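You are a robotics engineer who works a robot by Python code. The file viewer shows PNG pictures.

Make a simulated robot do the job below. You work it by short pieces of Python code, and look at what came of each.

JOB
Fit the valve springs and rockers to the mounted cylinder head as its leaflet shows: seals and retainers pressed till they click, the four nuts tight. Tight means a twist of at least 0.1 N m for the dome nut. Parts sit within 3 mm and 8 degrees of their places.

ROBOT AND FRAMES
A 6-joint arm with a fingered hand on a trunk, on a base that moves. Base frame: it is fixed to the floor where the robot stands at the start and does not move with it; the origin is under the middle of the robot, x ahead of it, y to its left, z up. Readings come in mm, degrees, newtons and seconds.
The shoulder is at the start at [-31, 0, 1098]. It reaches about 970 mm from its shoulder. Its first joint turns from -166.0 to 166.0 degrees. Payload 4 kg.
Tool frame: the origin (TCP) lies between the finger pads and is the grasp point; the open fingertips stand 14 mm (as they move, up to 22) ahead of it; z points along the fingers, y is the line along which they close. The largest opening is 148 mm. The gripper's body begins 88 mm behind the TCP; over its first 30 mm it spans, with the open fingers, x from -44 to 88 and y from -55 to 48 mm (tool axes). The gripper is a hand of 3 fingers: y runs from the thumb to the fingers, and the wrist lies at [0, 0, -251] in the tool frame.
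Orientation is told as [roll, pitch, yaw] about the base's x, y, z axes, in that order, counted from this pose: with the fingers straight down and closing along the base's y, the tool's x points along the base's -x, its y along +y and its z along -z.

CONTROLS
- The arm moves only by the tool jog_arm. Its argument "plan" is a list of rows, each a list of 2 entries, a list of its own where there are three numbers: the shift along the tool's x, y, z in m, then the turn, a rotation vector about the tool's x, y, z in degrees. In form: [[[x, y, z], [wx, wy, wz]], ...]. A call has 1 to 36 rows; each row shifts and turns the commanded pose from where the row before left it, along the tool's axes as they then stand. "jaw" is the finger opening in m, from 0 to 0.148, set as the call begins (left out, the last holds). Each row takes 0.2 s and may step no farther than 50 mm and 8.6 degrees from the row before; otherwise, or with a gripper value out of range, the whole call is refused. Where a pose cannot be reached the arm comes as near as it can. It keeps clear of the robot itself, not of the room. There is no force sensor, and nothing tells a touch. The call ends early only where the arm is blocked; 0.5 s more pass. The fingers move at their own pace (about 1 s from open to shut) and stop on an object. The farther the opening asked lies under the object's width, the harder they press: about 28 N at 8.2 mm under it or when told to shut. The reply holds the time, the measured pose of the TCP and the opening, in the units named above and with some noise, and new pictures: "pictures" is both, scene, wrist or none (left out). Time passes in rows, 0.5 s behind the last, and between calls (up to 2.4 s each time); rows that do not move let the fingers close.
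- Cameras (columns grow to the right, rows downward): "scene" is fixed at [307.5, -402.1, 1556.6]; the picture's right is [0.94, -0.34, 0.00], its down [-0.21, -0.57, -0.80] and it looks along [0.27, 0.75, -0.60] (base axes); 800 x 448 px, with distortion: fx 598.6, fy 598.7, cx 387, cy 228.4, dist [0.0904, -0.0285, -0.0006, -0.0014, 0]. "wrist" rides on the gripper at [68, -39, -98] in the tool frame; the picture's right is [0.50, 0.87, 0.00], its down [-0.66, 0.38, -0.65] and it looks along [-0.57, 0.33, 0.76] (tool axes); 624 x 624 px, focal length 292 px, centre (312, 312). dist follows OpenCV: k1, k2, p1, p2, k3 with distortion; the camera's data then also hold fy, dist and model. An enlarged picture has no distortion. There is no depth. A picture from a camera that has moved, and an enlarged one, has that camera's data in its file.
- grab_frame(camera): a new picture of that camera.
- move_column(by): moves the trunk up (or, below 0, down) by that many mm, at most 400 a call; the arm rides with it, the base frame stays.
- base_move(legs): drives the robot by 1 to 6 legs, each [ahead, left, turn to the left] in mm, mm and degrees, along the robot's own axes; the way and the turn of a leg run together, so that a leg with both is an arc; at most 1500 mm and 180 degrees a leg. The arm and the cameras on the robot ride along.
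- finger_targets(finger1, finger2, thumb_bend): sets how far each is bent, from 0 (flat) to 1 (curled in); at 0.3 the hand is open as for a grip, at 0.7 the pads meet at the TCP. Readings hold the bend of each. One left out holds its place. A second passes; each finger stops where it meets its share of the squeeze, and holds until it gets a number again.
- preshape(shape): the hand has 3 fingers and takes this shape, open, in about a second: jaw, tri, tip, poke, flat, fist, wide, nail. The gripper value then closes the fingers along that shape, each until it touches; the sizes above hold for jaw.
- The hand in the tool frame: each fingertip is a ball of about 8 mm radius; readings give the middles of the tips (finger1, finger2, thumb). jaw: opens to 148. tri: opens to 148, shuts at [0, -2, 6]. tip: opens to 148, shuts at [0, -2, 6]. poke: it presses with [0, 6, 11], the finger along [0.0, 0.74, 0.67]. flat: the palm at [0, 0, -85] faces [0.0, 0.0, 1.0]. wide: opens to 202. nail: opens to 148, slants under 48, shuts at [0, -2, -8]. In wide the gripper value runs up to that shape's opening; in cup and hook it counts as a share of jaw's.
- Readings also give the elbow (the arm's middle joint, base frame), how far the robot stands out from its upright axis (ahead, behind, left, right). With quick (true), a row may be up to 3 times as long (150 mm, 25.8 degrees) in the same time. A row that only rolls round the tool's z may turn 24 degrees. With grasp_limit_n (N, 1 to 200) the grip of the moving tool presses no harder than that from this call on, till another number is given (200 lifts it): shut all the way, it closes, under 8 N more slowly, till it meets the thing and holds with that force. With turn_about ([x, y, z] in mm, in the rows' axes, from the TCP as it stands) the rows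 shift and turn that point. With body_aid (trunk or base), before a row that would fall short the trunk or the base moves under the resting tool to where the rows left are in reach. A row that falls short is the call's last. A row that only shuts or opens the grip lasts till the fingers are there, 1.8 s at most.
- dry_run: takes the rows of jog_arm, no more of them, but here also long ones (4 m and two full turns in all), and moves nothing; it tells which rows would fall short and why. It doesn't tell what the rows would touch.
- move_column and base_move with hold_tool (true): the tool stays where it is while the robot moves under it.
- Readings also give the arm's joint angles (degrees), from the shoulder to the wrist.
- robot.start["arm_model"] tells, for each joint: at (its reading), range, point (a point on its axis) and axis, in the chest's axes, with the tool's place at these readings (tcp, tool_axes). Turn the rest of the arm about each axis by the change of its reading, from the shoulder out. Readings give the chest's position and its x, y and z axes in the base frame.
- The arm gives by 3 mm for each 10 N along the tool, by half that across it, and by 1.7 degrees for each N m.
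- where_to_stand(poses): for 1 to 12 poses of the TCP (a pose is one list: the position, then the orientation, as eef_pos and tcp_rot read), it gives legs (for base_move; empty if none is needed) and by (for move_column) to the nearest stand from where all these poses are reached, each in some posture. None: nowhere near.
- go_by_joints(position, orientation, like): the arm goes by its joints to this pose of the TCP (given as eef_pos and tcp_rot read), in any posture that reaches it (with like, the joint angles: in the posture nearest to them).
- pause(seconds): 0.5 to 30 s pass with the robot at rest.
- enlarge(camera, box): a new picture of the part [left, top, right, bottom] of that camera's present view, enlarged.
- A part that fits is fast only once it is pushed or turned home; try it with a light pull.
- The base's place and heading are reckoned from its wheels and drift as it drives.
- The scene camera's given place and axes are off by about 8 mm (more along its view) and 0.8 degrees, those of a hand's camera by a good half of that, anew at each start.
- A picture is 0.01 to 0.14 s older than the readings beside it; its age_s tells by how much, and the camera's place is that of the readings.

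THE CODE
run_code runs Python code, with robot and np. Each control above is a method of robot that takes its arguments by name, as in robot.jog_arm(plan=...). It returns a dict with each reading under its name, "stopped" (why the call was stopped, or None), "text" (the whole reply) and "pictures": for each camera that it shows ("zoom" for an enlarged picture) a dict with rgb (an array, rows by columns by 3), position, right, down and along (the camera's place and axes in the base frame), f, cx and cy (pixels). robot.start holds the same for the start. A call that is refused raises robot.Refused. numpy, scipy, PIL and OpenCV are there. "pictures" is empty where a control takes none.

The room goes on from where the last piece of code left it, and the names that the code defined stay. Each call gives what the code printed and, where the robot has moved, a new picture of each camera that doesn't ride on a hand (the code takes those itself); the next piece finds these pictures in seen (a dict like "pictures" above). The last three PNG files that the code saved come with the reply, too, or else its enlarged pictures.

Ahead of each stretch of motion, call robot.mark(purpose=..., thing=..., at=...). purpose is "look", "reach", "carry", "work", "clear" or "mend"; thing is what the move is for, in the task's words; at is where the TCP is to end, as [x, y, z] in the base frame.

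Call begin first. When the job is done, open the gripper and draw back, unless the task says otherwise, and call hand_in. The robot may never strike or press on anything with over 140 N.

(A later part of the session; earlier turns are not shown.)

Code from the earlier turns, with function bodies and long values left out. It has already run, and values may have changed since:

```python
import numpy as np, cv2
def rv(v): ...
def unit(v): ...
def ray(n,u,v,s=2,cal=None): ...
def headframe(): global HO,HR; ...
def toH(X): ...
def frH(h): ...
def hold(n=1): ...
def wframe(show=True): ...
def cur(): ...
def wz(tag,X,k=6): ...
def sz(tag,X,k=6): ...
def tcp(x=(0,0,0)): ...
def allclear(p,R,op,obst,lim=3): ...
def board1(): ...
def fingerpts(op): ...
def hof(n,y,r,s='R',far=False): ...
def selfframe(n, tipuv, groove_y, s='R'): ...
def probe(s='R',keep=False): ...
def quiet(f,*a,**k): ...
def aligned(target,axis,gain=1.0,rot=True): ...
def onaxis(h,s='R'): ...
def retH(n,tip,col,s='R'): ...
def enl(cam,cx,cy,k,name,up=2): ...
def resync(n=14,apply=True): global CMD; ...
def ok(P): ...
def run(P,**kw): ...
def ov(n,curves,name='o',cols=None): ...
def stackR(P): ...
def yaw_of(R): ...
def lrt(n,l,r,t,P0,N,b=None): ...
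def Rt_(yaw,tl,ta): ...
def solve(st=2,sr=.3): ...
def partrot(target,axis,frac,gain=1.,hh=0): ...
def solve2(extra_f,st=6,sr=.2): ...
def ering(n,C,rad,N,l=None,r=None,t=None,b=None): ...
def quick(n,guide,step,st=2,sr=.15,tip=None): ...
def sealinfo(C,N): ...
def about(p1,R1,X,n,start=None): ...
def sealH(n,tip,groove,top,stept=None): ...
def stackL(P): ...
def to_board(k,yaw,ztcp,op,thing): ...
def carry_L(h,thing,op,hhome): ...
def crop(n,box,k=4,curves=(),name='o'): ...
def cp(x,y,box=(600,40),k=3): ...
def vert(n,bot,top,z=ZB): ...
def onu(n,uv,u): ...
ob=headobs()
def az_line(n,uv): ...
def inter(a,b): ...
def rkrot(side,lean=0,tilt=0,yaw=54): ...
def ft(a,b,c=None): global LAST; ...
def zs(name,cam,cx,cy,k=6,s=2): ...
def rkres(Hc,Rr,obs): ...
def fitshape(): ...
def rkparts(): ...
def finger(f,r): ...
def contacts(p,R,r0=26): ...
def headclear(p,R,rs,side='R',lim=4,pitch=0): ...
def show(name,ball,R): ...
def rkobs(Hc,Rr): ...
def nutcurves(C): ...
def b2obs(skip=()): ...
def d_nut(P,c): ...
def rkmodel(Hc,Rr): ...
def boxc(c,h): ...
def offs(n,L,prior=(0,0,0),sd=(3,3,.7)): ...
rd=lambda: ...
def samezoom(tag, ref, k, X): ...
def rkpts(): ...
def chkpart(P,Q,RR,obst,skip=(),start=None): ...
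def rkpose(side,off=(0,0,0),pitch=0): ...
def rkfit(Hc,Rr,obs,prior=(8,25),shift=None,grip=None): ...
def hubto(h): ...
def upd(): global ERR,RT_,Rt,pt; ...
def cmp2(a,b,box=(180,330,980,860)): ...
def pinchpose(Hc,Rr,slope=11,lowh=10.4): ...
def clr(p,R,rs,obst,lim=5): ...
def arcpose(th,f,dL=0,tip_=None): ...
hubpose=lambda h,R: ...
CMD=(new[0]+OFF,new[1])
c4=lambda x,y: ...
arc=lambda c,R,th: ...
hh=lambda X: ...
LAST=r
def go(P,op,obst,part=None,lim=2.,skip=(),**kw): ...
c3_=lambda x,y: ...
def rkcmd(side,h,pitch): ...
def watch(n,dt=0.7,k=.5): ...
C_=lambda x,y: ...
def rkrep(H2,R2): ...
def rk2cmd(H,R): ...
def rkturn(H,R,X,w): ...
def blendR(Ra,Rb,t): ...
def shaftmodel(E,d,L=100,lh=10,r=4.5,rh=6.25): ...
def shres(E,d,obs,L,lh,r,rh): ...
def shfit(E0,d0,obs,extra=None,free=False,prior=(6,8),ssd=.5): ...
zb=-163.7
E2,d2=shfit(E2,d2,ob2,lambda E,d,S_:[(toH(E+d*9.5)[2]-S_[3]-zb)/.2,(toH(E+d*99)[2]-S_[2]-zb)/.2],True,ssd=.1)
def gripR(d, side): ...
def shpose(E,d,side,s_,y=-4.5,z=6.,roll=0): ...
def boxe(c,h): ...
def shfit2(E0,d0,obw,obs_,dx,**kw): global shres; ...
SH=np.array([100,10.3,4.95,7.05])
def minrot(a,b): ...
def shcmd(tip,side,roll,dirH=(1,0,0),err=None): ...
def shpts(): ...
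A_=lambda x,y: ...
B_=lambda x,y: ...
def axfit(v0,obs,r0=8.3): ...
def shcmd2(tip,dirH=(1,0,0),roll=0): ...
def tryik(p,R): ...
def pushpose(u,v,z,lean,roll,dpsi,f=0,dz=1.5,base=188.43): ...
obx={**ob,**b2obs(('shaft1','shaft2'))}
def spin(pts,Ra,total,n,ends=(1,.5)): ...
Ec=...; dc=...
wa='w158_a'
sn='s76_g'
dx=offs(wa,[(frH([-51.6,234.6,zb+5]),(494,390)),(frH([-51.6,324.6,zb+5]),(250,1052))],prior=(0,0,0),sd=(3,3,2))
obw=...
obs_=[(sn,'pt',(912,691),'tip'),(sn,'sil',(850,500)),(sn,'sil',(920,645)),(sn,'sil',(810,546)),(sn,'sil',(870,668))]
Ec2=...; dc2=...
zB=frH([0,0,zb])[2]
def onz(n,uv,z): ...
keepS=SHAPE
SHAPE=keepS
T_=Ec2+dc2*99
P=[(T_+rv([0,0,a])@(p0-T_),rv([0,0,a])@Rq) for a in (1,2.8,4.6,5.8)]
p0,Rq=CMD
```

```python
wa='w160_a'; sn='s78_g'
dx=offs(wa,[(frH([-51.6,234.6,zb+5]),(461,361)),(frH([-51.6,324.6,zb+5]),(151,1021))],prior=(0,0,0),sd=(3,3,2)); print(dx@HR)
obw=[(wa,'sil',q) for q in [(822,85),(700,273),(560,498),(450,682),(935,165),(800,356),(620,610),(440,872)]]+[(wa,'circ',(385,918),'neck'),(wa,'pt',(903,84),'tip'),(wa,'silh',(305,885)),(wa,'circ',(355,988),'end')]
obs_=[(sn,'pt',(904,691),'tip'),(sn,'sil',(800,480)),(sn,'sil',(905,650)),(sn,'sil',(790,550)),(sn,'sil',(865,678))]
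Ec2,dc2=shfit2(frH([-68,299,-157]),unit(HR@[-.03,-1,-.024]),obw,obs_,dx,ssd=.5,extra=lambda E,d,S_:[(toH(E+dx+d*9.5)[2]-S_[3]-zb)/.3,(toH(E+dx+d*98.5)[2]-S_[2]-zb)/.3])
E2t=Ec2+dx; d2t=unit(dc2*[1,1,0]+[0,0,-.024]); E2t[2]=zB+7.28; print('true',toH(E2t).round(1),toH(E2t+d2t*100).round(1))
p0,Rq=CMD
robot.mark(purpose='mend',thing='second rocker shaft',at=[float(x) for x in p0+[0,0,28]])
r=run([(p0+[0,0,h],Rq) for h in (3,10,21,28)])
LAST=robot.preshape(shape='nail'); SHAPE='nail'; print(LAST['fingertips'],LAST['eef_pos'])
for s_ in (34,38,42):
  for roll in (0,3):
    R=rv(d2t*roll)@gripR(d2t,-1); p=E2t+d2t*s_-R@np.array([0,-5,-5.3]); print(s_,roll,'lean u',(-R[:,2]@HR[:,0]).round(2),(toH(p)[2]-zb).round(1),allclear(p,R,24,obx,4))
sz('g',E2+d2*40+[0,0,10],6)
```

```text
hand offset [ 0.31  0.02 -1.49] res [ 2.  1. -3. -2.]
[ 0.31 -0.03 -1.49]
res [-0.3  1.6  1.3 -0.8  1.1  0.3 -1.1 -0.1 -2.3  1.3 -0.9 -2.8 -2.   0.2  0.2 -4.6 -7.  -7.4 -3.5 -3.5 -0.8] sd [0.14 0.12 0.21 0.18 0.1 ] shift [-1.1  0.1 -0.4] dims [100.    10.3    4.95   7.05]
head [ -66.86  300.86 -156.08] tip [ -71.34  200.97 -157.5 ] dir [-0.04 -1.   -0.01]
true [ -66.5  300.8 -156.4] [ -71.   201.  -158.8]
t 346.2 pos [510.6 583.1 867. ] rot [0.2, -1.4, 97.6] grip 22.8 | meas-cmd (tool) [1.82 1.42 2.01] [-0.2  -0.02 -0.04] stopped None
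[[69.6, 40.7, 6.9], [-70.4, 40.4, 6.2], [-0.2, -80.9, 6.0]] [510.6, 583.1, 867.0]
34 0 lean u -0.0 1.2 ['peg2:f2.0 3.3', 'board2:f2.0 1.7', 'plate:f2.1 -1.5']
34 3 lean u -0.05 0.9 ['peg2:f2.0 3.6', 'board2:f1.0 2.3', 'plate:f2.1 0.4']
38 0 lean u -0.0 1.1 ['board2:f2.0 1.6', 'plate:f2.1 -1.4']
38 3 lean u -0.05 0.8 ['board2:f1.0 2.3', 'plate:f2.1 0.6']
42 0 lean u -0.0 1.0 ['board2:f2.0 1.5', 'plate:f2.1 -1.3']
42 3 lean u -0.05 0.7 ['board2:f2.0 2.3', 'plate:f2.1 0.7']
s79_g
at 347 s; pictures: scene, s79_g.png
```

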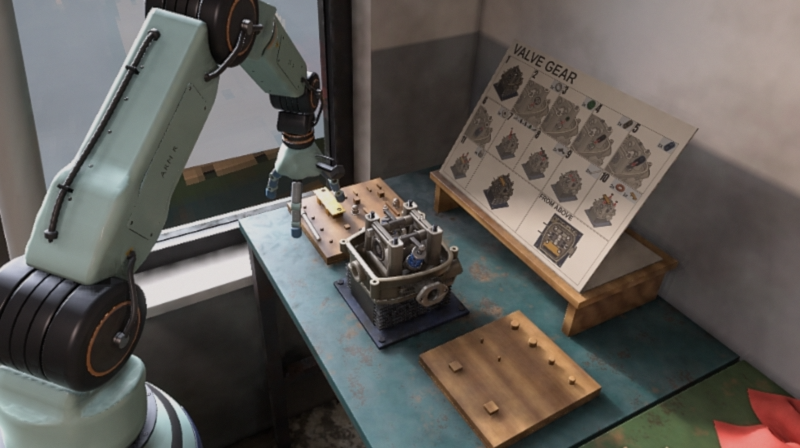

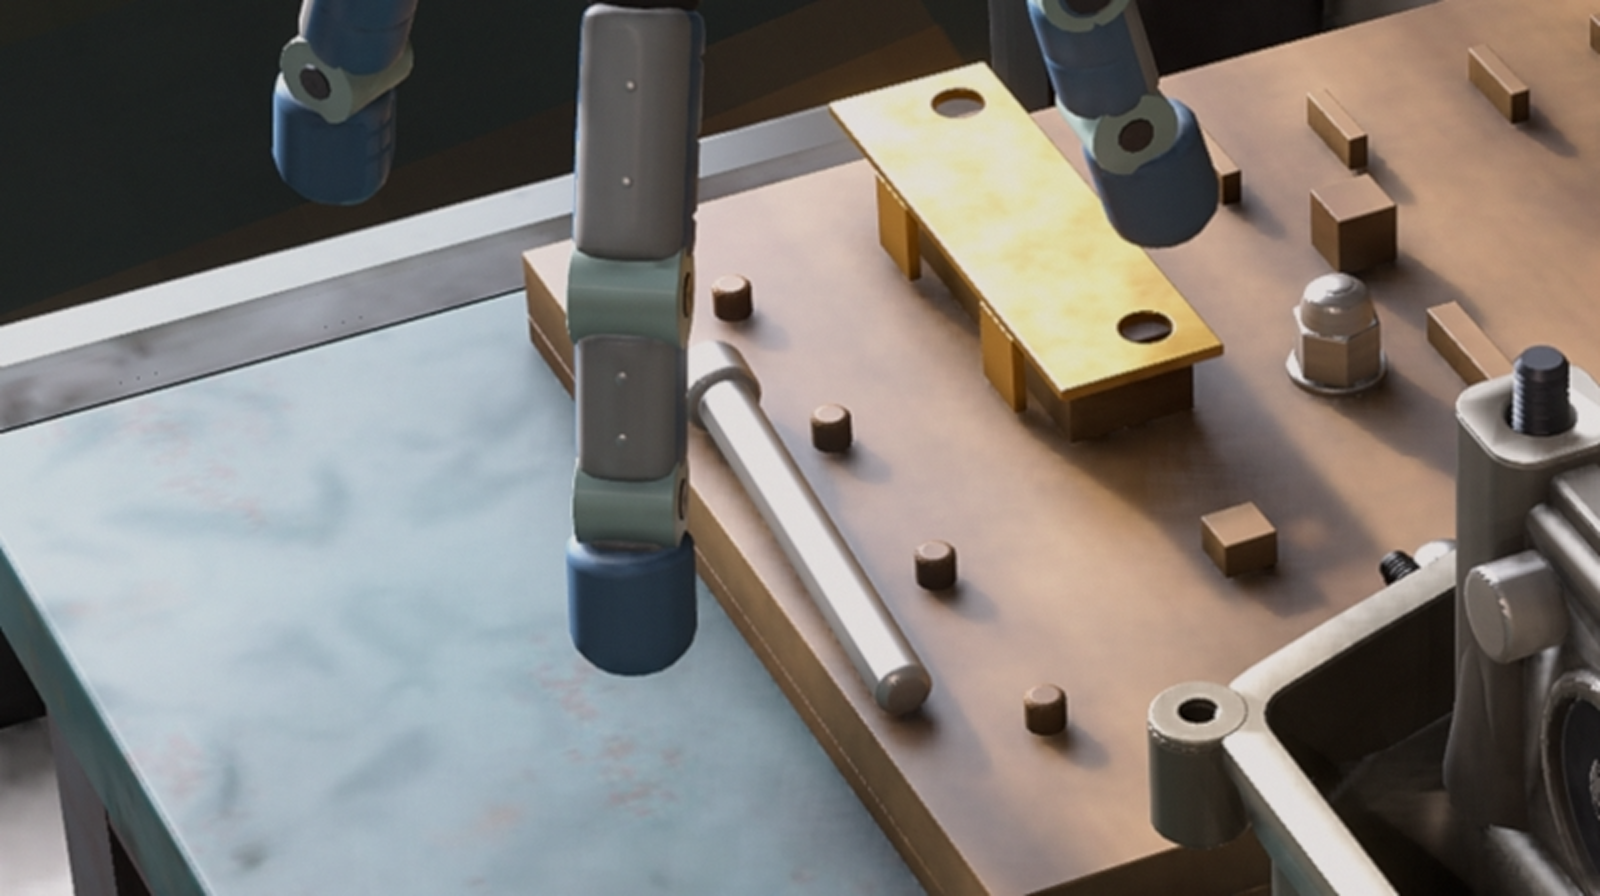

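```python
def nailpose(E,d,s_,y,z,roll):
    R=rv(d*roll)@gripR(d,-1); return E+d*s_-R@np.array([0,y,z]),R
pg,Rg=nailpose(E2t,d2t,37,-5,-5.0,3.5); E0=np.array([.3,0,-.8]); pg=pg-E0
p0,Rq=CMD; ph=pg+[0,0,13]
P=[(p0+(ph-p0)*t,blendR(Rq,Rg,a)) for t,a in ((.02,.2),(.04,.4),(.07,.6),(.1,.8),(.2,1),(.5,1),(.8,1),(.95,1),(1,1))]
robot.mark(purpose='reach',thing='second rocker shaft',at=[float(x) for x in pg])
r=run(P,jaw=0.024,grasp_limit_n=6); print(LAST['fingertips'])
wframe(True); quiet(wz,'a',tcp([22,-4,6]),2.3); wa=cur()+'_a'; sz('g',E2+d2*40+[0,0,10],6)
```

```text
t 349.5 pos [514.5 582.1 832.9] rot [-3.4, -1.6, 95.8] grip 27.7 | meas-cmd (tool) [0.8  1.24 1.51] [-0.1  -0.22  0.07] stopped None
[[17.7, 10.7, -8.6], [-18.4, 9.9, -8.3], [-0.3, -24.9, -7.1]]
frame w161
s80_g
at 349 s; pictures: scene, w161.png, w161_a.png, s80_g.png
```

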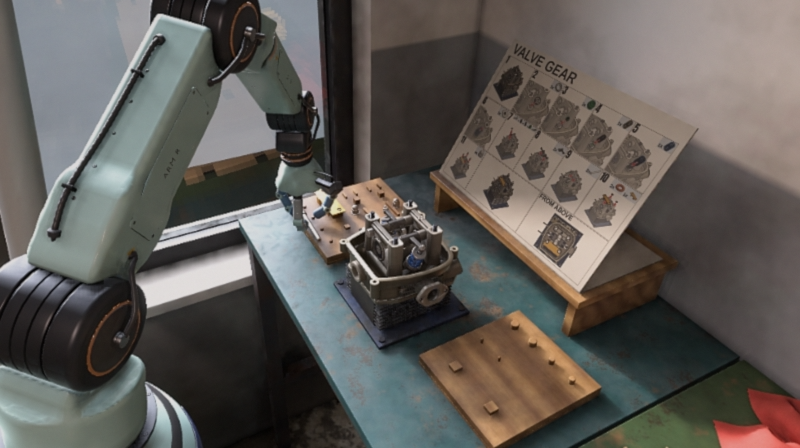

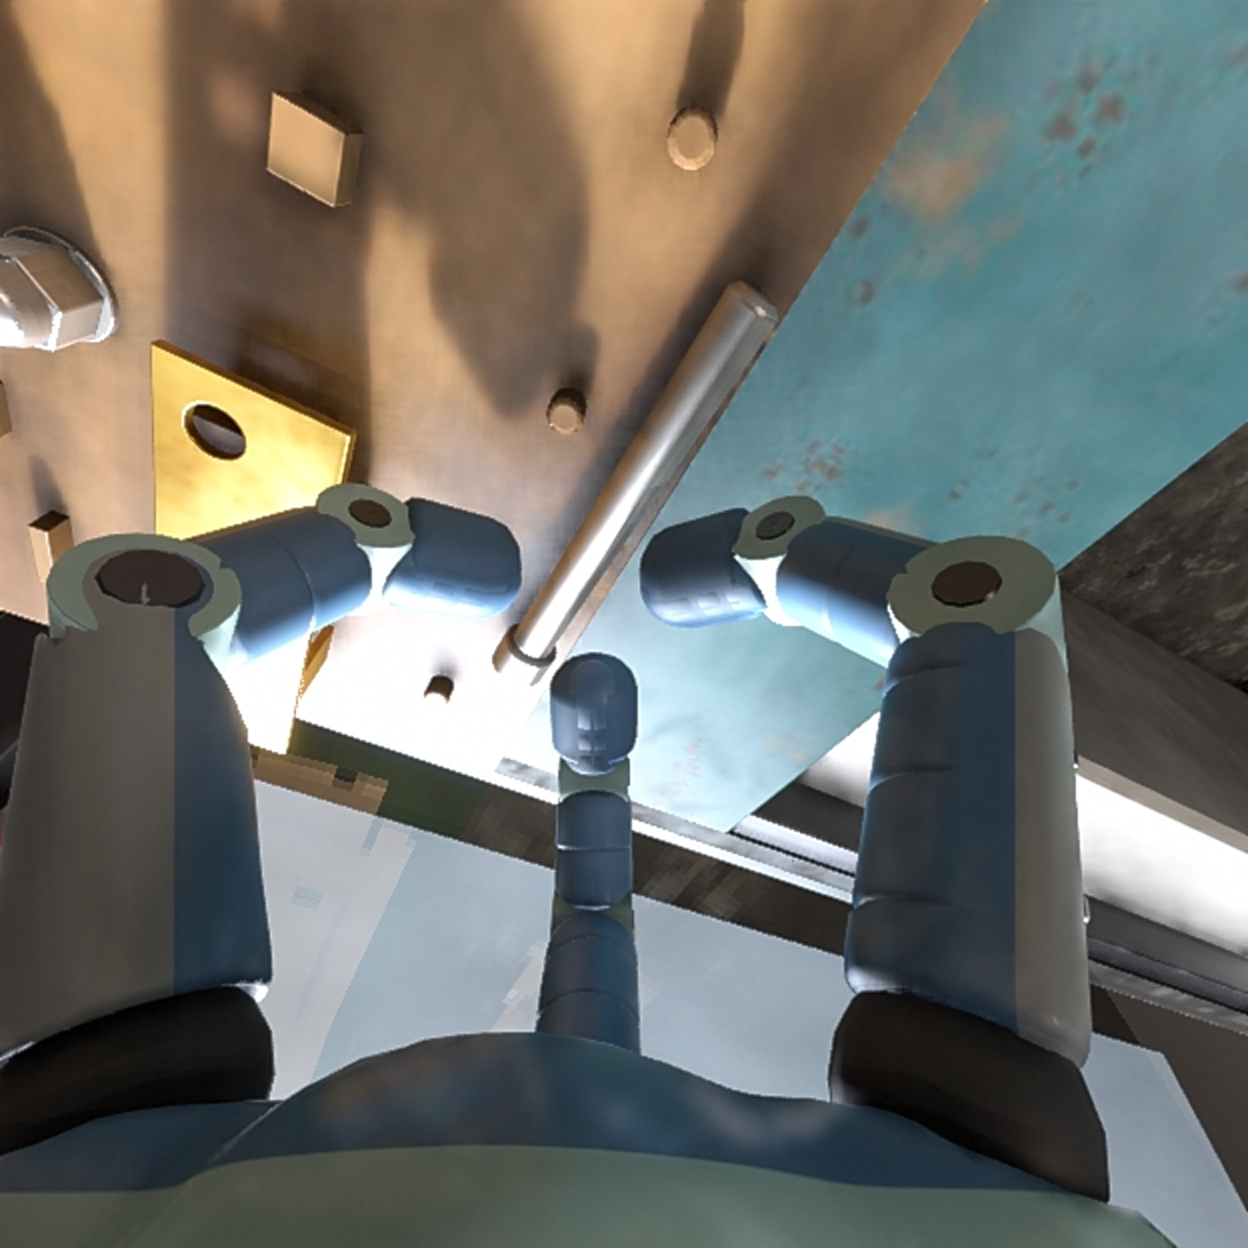

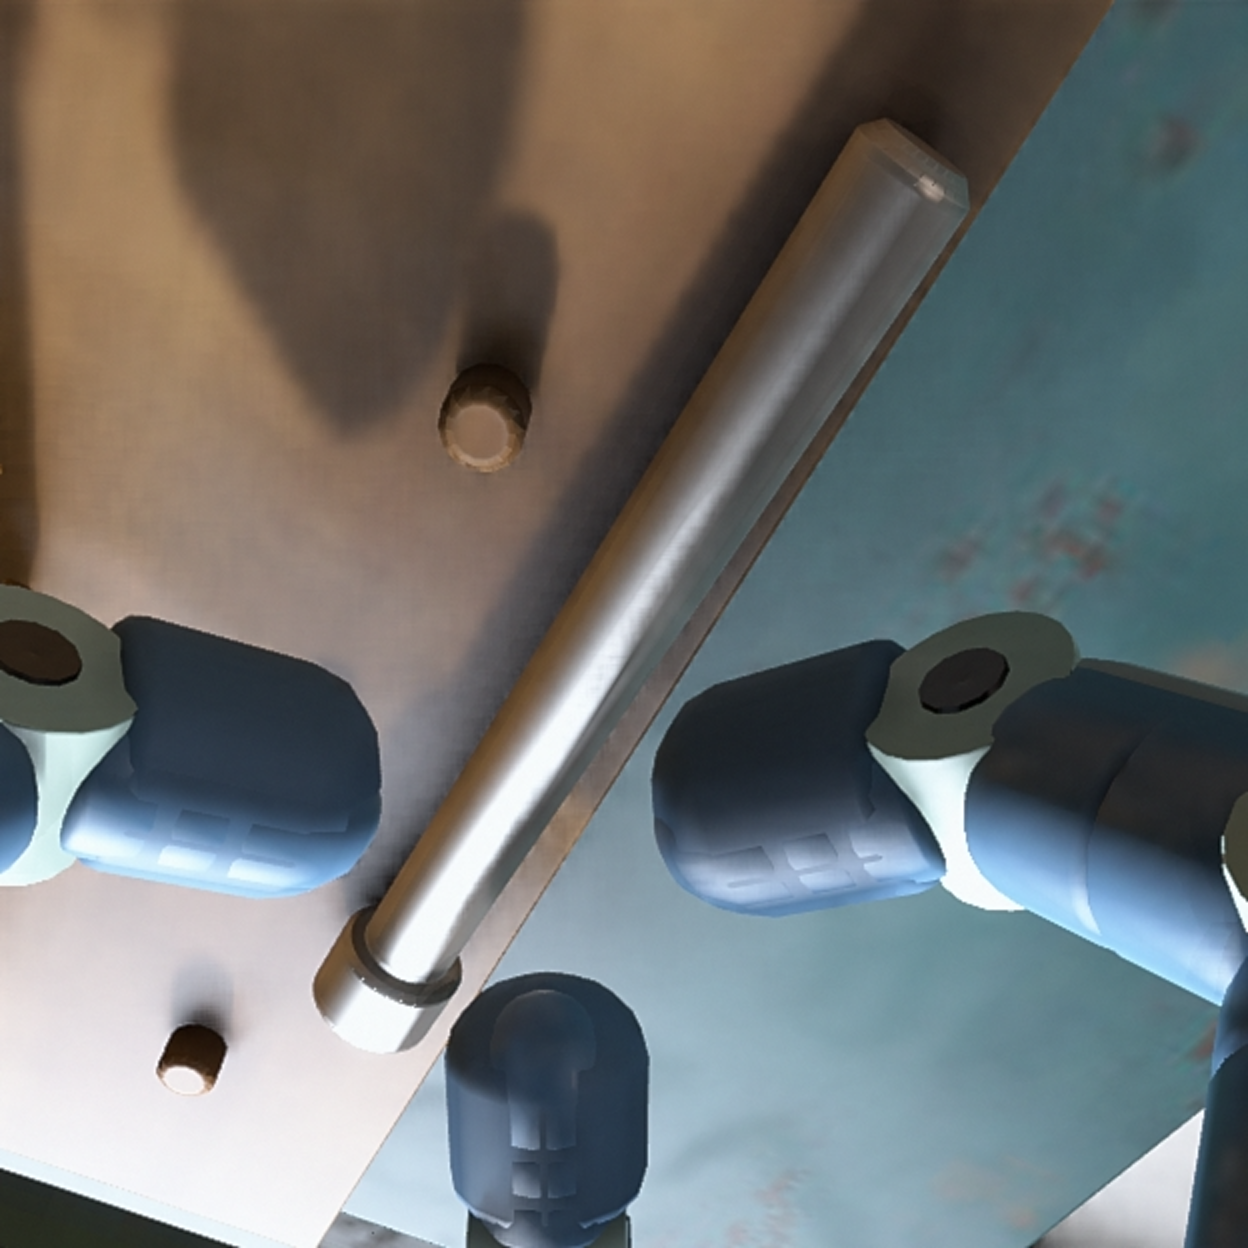

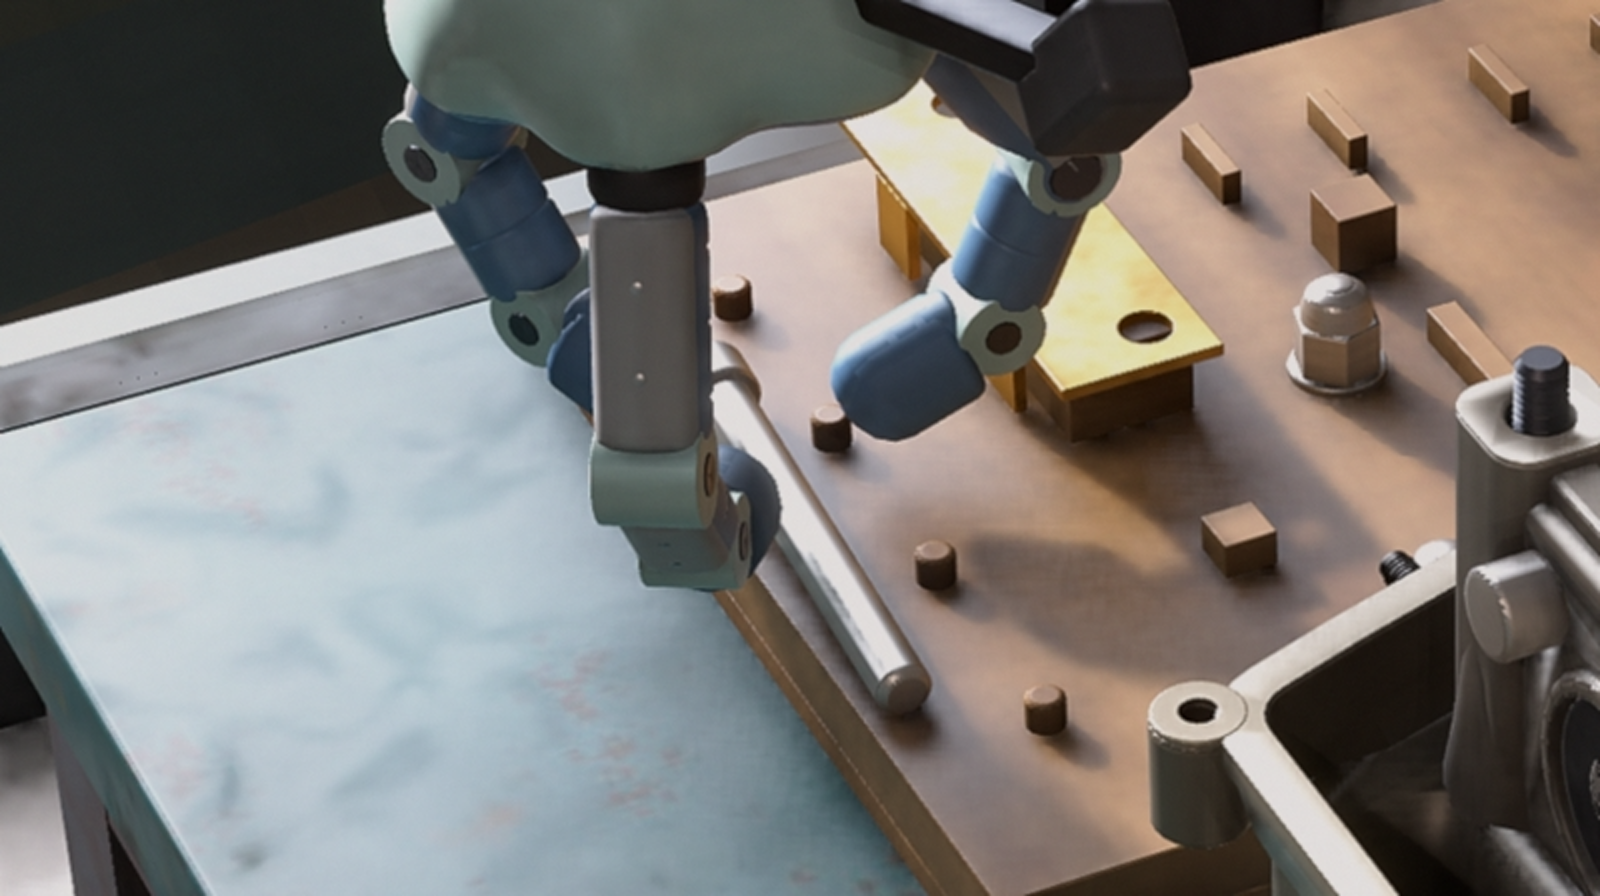

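```python
import inspect
wframe()
print(cur(), toH(CMD[0]), rd())
B2={**ob,**b2obs(('shaft1','shaft2'))}
print(B2.keys())
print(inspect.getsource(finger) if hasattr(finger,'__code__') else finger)
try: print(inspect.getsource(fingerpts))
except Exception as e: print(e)
```

```text
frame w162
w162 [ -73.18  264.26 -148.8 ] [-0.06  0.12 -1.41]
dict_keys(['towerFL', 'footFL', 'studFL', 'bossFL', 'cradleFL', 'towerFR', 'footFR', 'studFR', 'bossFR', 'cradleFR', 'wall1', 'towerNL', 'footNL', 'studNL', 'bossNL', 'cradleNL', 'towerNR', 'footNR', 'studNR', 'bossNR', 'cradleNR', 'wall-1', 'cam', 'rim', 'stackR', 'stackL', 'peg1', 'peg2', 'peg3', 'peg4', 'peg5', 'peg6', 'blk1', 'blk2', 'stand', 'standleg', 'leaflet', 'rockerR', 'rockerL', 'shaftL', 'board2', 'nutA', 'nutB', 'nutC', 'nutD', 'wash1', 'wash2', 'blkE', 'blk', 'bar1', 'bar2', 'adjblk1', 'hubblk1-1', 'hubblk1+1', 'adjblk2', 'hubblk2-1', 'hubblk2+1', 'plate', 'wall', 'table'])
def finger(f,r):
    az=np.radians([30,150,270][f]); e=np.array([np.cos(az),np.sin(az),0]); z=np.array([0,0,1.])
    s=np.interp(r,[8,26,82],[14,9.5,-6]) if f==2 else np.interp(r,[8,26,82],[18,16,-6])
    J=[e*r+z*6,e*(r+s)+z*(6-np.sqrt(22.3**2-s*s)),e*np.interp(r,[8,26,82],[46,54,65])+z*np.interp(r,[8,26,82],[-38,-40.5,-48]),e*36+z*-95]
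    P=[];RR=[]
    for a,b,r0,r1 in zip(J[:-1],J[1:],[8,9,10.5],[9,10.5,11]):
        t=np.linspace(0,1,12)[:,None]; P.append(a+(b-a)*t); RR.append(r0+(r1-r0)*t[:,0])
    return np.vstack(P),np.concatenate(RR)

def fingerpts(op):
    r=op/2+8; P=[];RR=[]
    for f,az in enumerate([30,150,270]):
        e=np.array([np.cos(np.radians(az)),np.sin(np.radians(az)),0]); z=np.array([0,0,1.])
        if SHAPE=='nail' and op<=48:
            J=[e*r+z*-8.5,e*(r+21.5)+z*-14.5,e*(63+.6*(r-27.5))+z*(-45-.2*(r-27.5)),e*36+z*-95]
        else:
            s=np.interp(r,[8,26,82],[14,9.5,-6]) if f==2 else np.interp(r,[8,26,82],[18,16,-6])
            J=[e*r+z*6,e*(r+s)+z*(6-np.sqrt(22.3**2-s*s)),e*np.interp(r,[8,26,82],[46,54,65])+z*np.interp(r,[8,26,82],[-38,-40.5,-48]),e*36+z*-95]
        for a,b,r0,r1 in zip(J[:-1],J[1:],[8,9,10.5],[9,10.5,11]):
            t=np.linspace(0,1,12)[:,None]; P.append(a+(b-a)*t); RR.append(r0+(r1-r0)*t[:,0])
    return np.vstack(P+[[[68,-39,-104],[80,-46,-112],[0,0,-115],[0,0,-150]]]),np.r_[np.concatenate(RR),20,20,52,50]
at 349 s; pictures: w162.png
```

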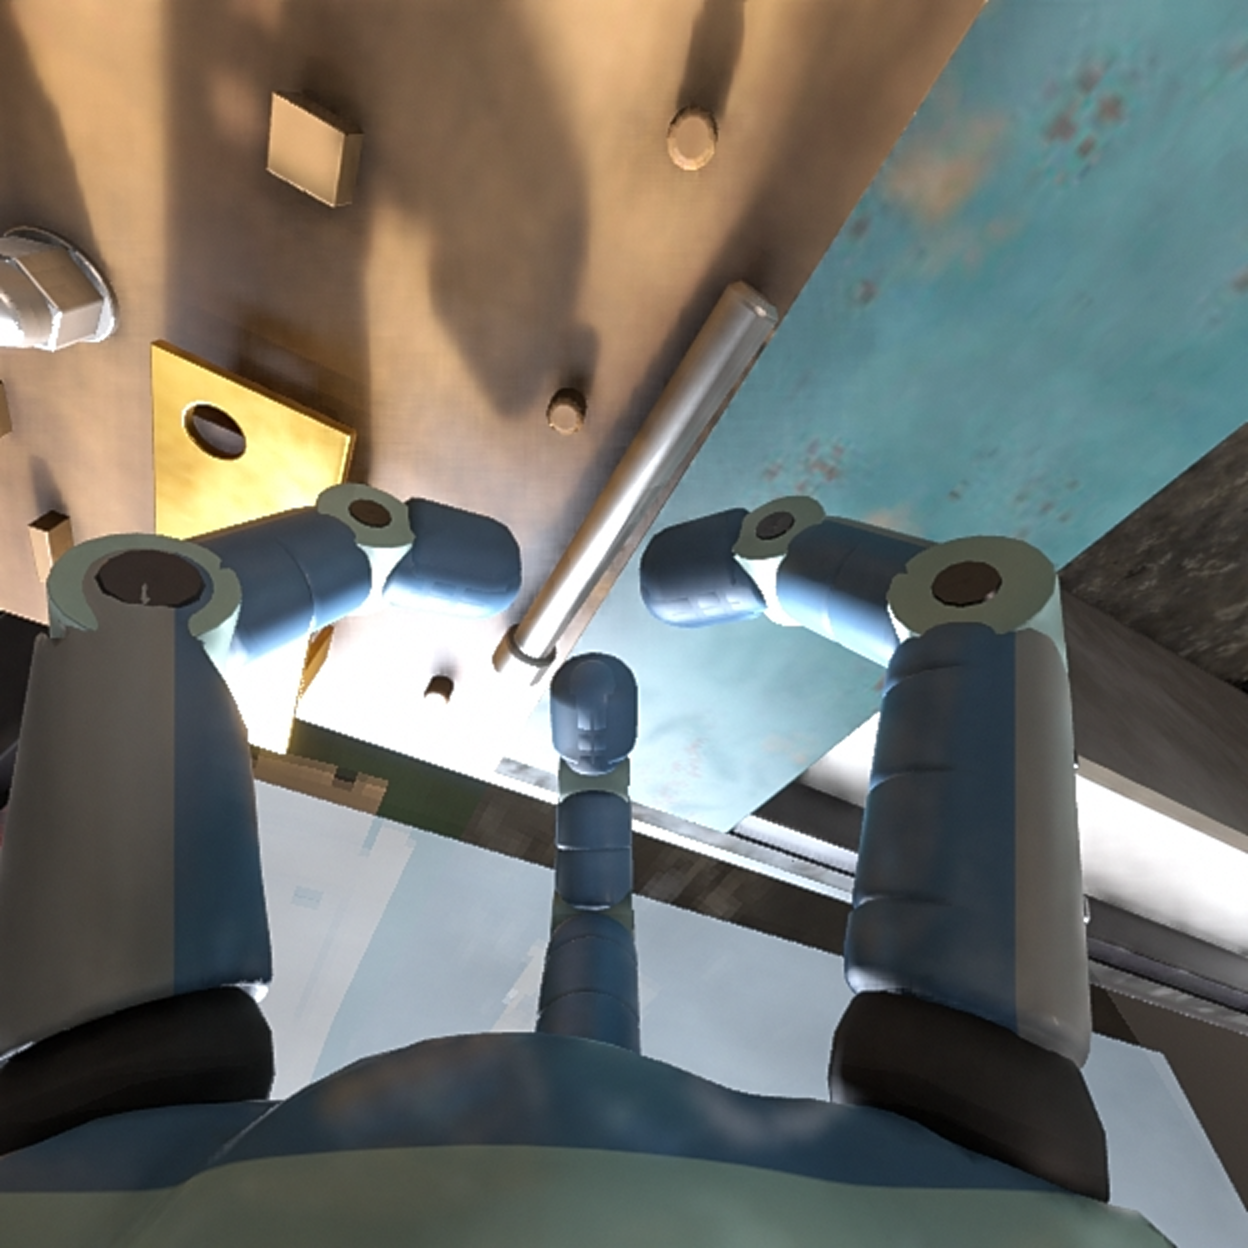

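```python
robot.mark(purpose='reach',thing='second rocker shaft',at=pg.round(0).tolist())
p=CMD[0]+[0,0,-4]
r=run([(CMD[0]+[0,0,-1],Rg),(CMD[0]+[0,0,-2.5],Rg),(p,Rg)],jaw=0.0205,grasp_limit_n=6)
print(LAST['fingertips'],LAST['bend'],rd())
wframe(False); wz('a',frH([-60,255,zb+5]),2)
```

```text
t 350.3 pos [515.3 582.9 830.1] rot [-3.4, -1.6, 95.8] grip 19.5 | meas-cmd (tool) [0.06 0.29 0.39] [-0.1  -0.22  0.07] stopped None
[[13.5, 8.2, -8.5], [-14.4, 9.1, -7.8], [0.3, -18.7, -9.5]] [0.71, 0.71, 0.58] [ 0.74  0.92 -0.21]
frame w163
at 350 s; pictures: scene, w163_a.png
```

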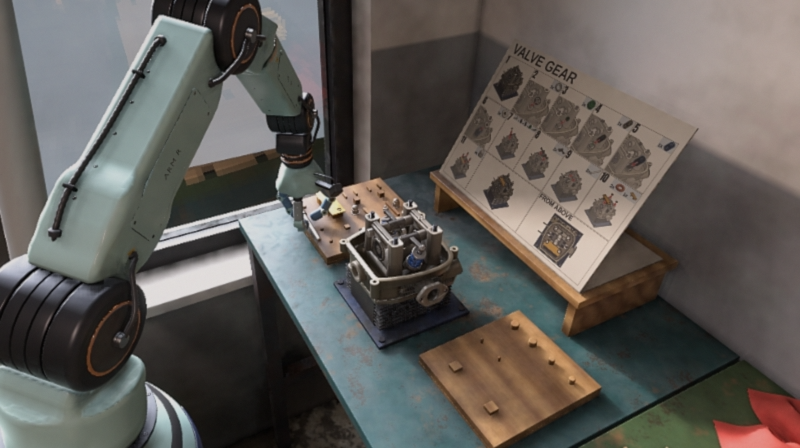

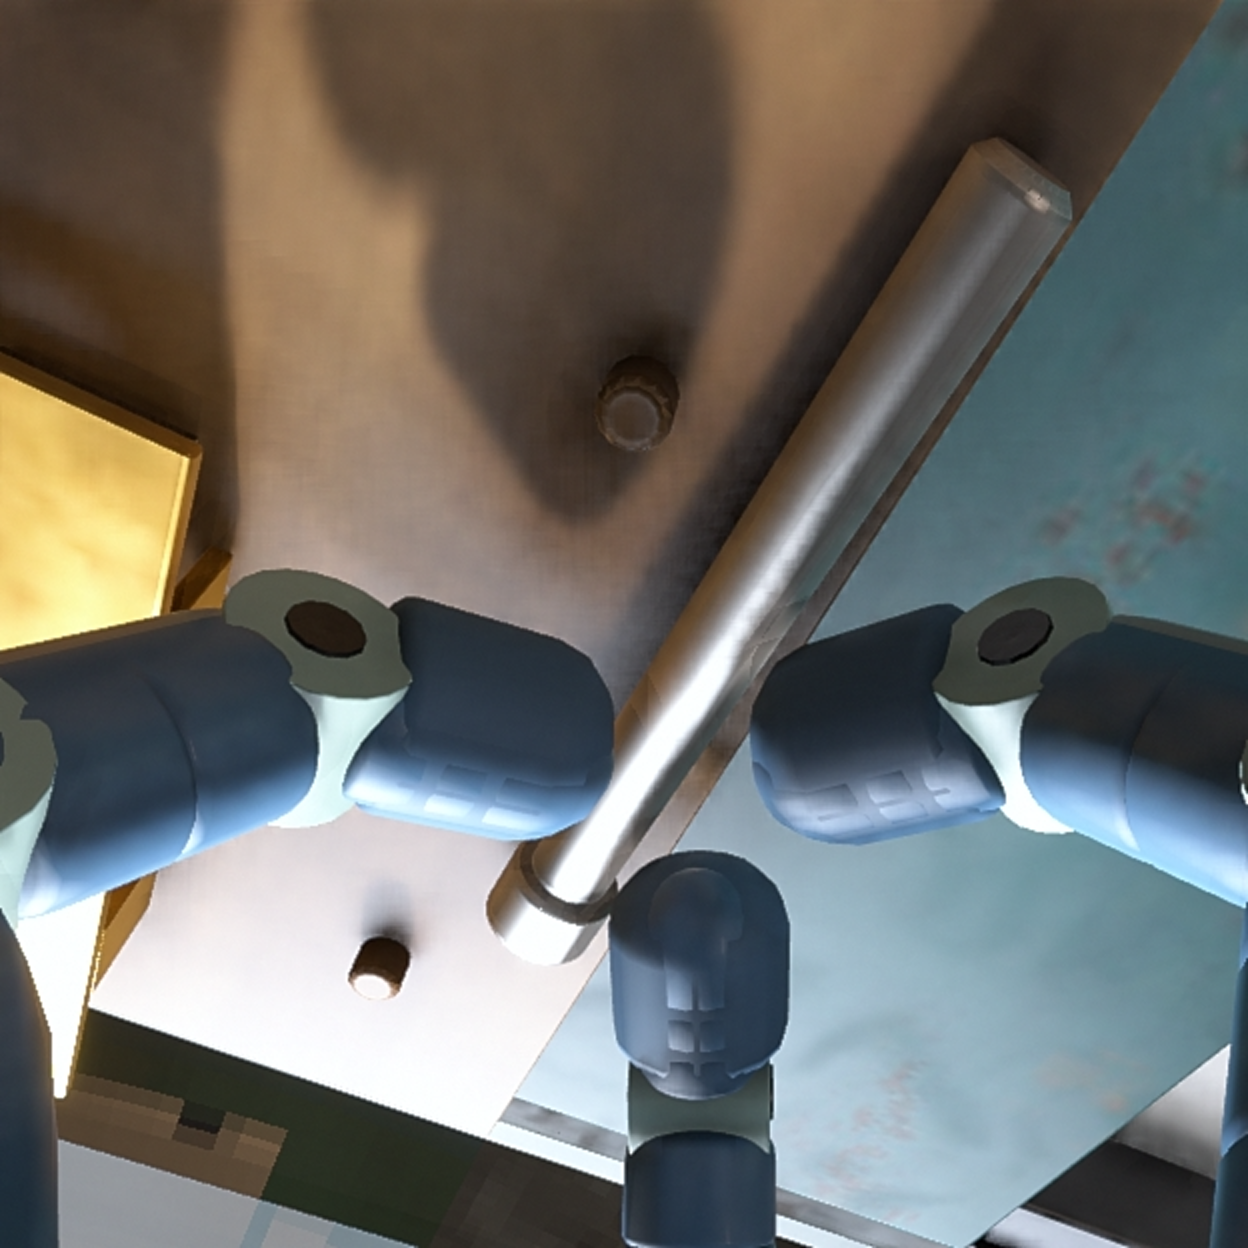

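```python
wa='w163_a'
dx=offs(wa,[(frH([-51.6,234.6,zb+5]),(634,416)),(frH([-51.6,324.6,zb+5]),(377,985))])
print(dx@HR)
ov(wa,[c-dx for c in shaftmodel(E2t,d2t,*SH)],'o163')
Ein=(E2t-dx-CMD[0])@CMD[1]; Din=d2t@CMD[1]
print('shaft at x=0 in tool',Ein-Din*Ein[0]/Din[0],Din, -Ein[0]/Din[0])
```

```text
hand offset [ 0.66  0.48 -0.21] res [ 2.  1. -4. -2.]
[ 0.73  0.38 -0.21]
shaft at x=0 in tool [ 0.   -4.01  4.54] [1. 0. 0.] 36.33139672884777
at 350 s; pictures: o163.png
```

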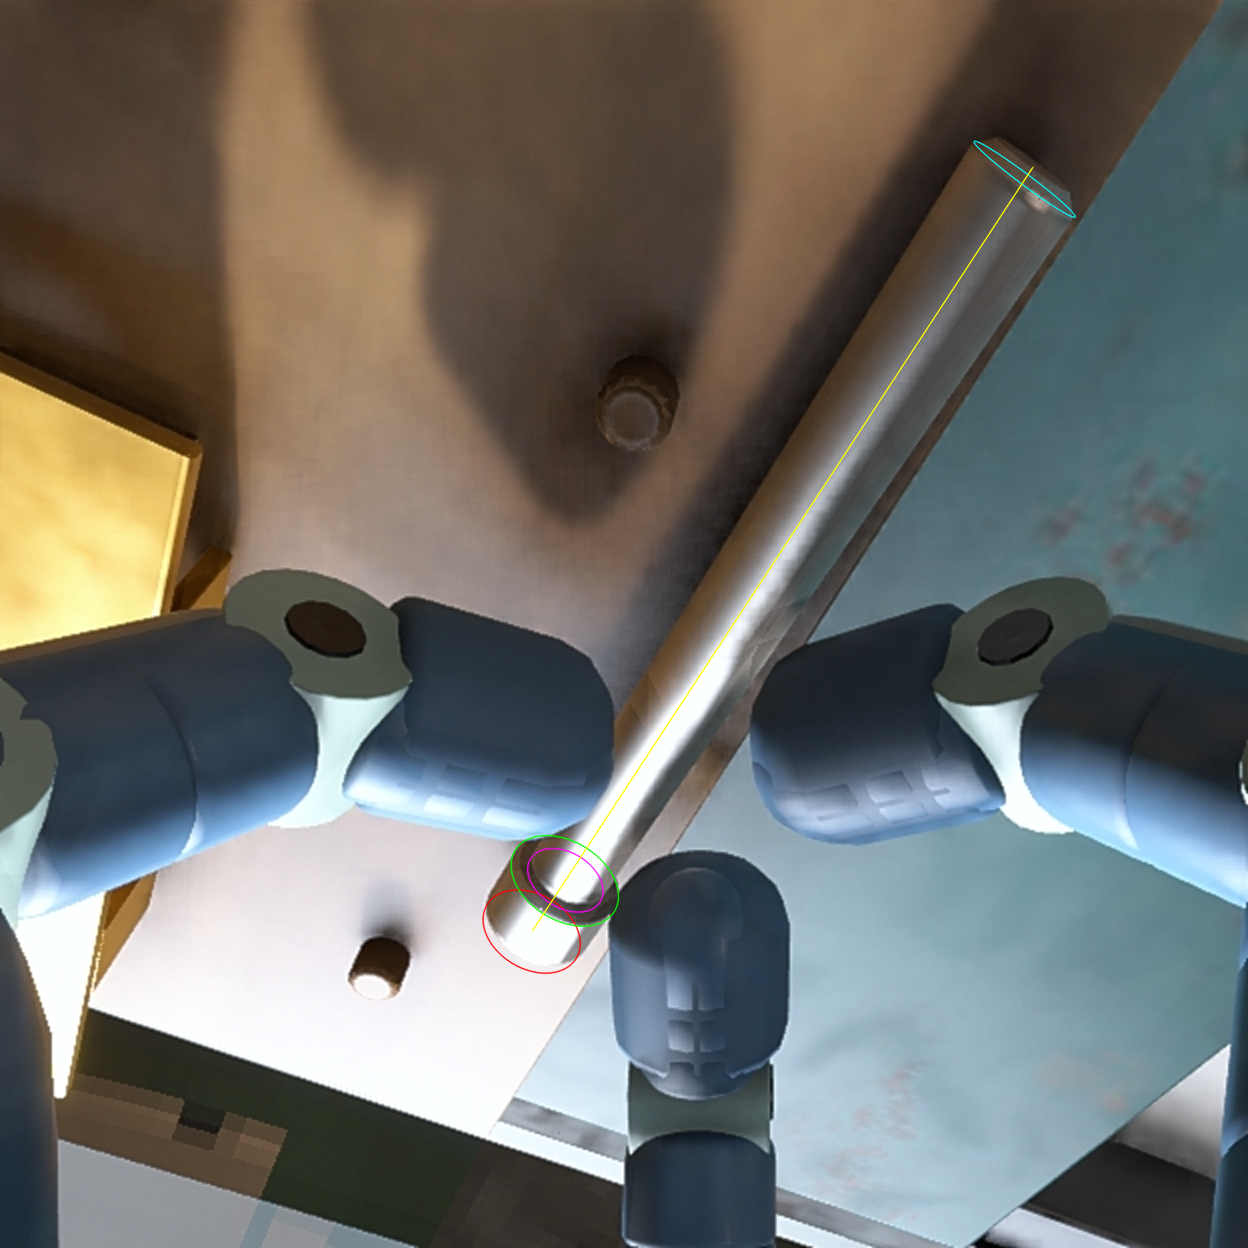

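```python
p0=CMD[0].copy(); p1=p0+[0,0,-10.2]+HR[:,0]*-0.3
print(allclear(p1+dx,Rg,20.5,B2,2))
r=run([(p0+(p1-p0)*t,Rg) for t in (.35,.7,.92,1)])
print(LAST['fingertips'],rd())
r=run(hold(5),jaw=0.0,grasp_limit_n=6)
print(LAST['fingertips'],LAST['bend'],rd())
wframe(False); wz('a',frH([-62,255,zb+5]),2)
```

```text
['board2:f0.0 1.5', 'plate:f2.1 1.8']
t 351.3 pos [513.8 581.3 820.3] rot [-3.4, -1.6, 95.8] grip 20.6 | meas-cmd (tool) [ 1.48  1.62 -0.13] [-0.1  -0.22  0.07] stopped None
[[15.3, 8.7, -7.5], [-16.3, 9.2, -7.9], [-0.5, -17.8, -8.0]] [-0.47 -0.64  0.19]
t 353.0 pos [513.9 581.4 819.8] rot [-3.4, -1.6, 95.8] grip 10.2 | meas-cmd (tool) [1.4  1.54 0.38] [-0.1  -0.22  0.07] stopped None
[[8.8, 5.6, -9.9], [-5.2, 5.1, -8.6], [-1.0, -15.5, -8.7]] [0.74, 0.75, 0.59] [-0.37 -0.54 -0.31]
frame w164
at 353 s; pictures: scene, w164_a.png
```

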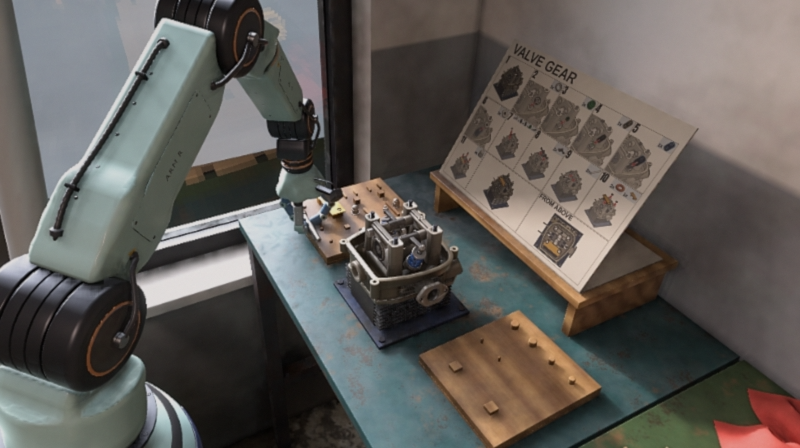

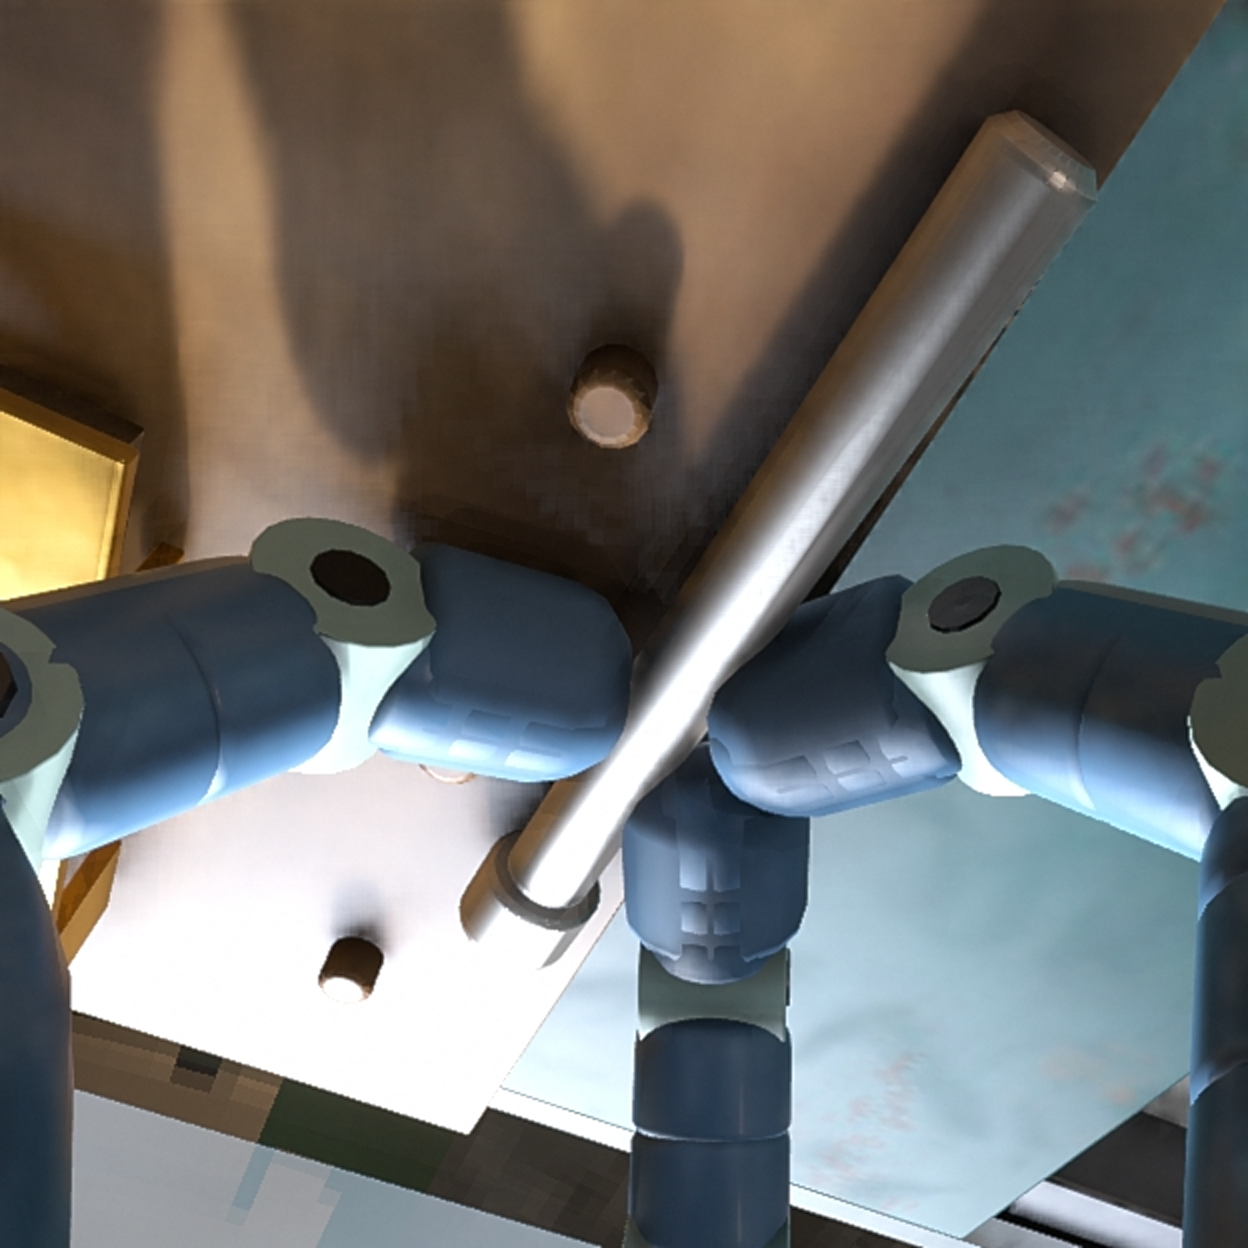

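```python
robot.mark(purpose='carry',thing='second rocker shaft',at=frH([-110,-23.6,-22]).round(0).tolist())
p0=CMD[0].copy()
r=run([(p0+[0,0,z],Rg) for z in (1.5,4,8,12,14)])
print(LAST['fingertips'],LAST['bend'],rd())
wframe(False); wz('a',frH([-62,255,zb+19]),2); sz('g',CMD[0],6)
```

```text
t 354.4 pos [513.5 582.2 832.3] rot [-3.4, -1.6, 95.8] grip 9.2 | meas-cmd (tool) [0.6  1.95 1.88] [-0.1  -0.22  0.07] stopped None
[[8.8, 5.6, -9.9], [-5.2, 5.1, -8.6], [-1.0, -15.5, -8.7]] [0.74, 0.75, 0.59] [-0.77  0.26 -1.81]
frame w165
s81_g
at 354 s; pictures: scene, w165_a.png, s81_g.png
```

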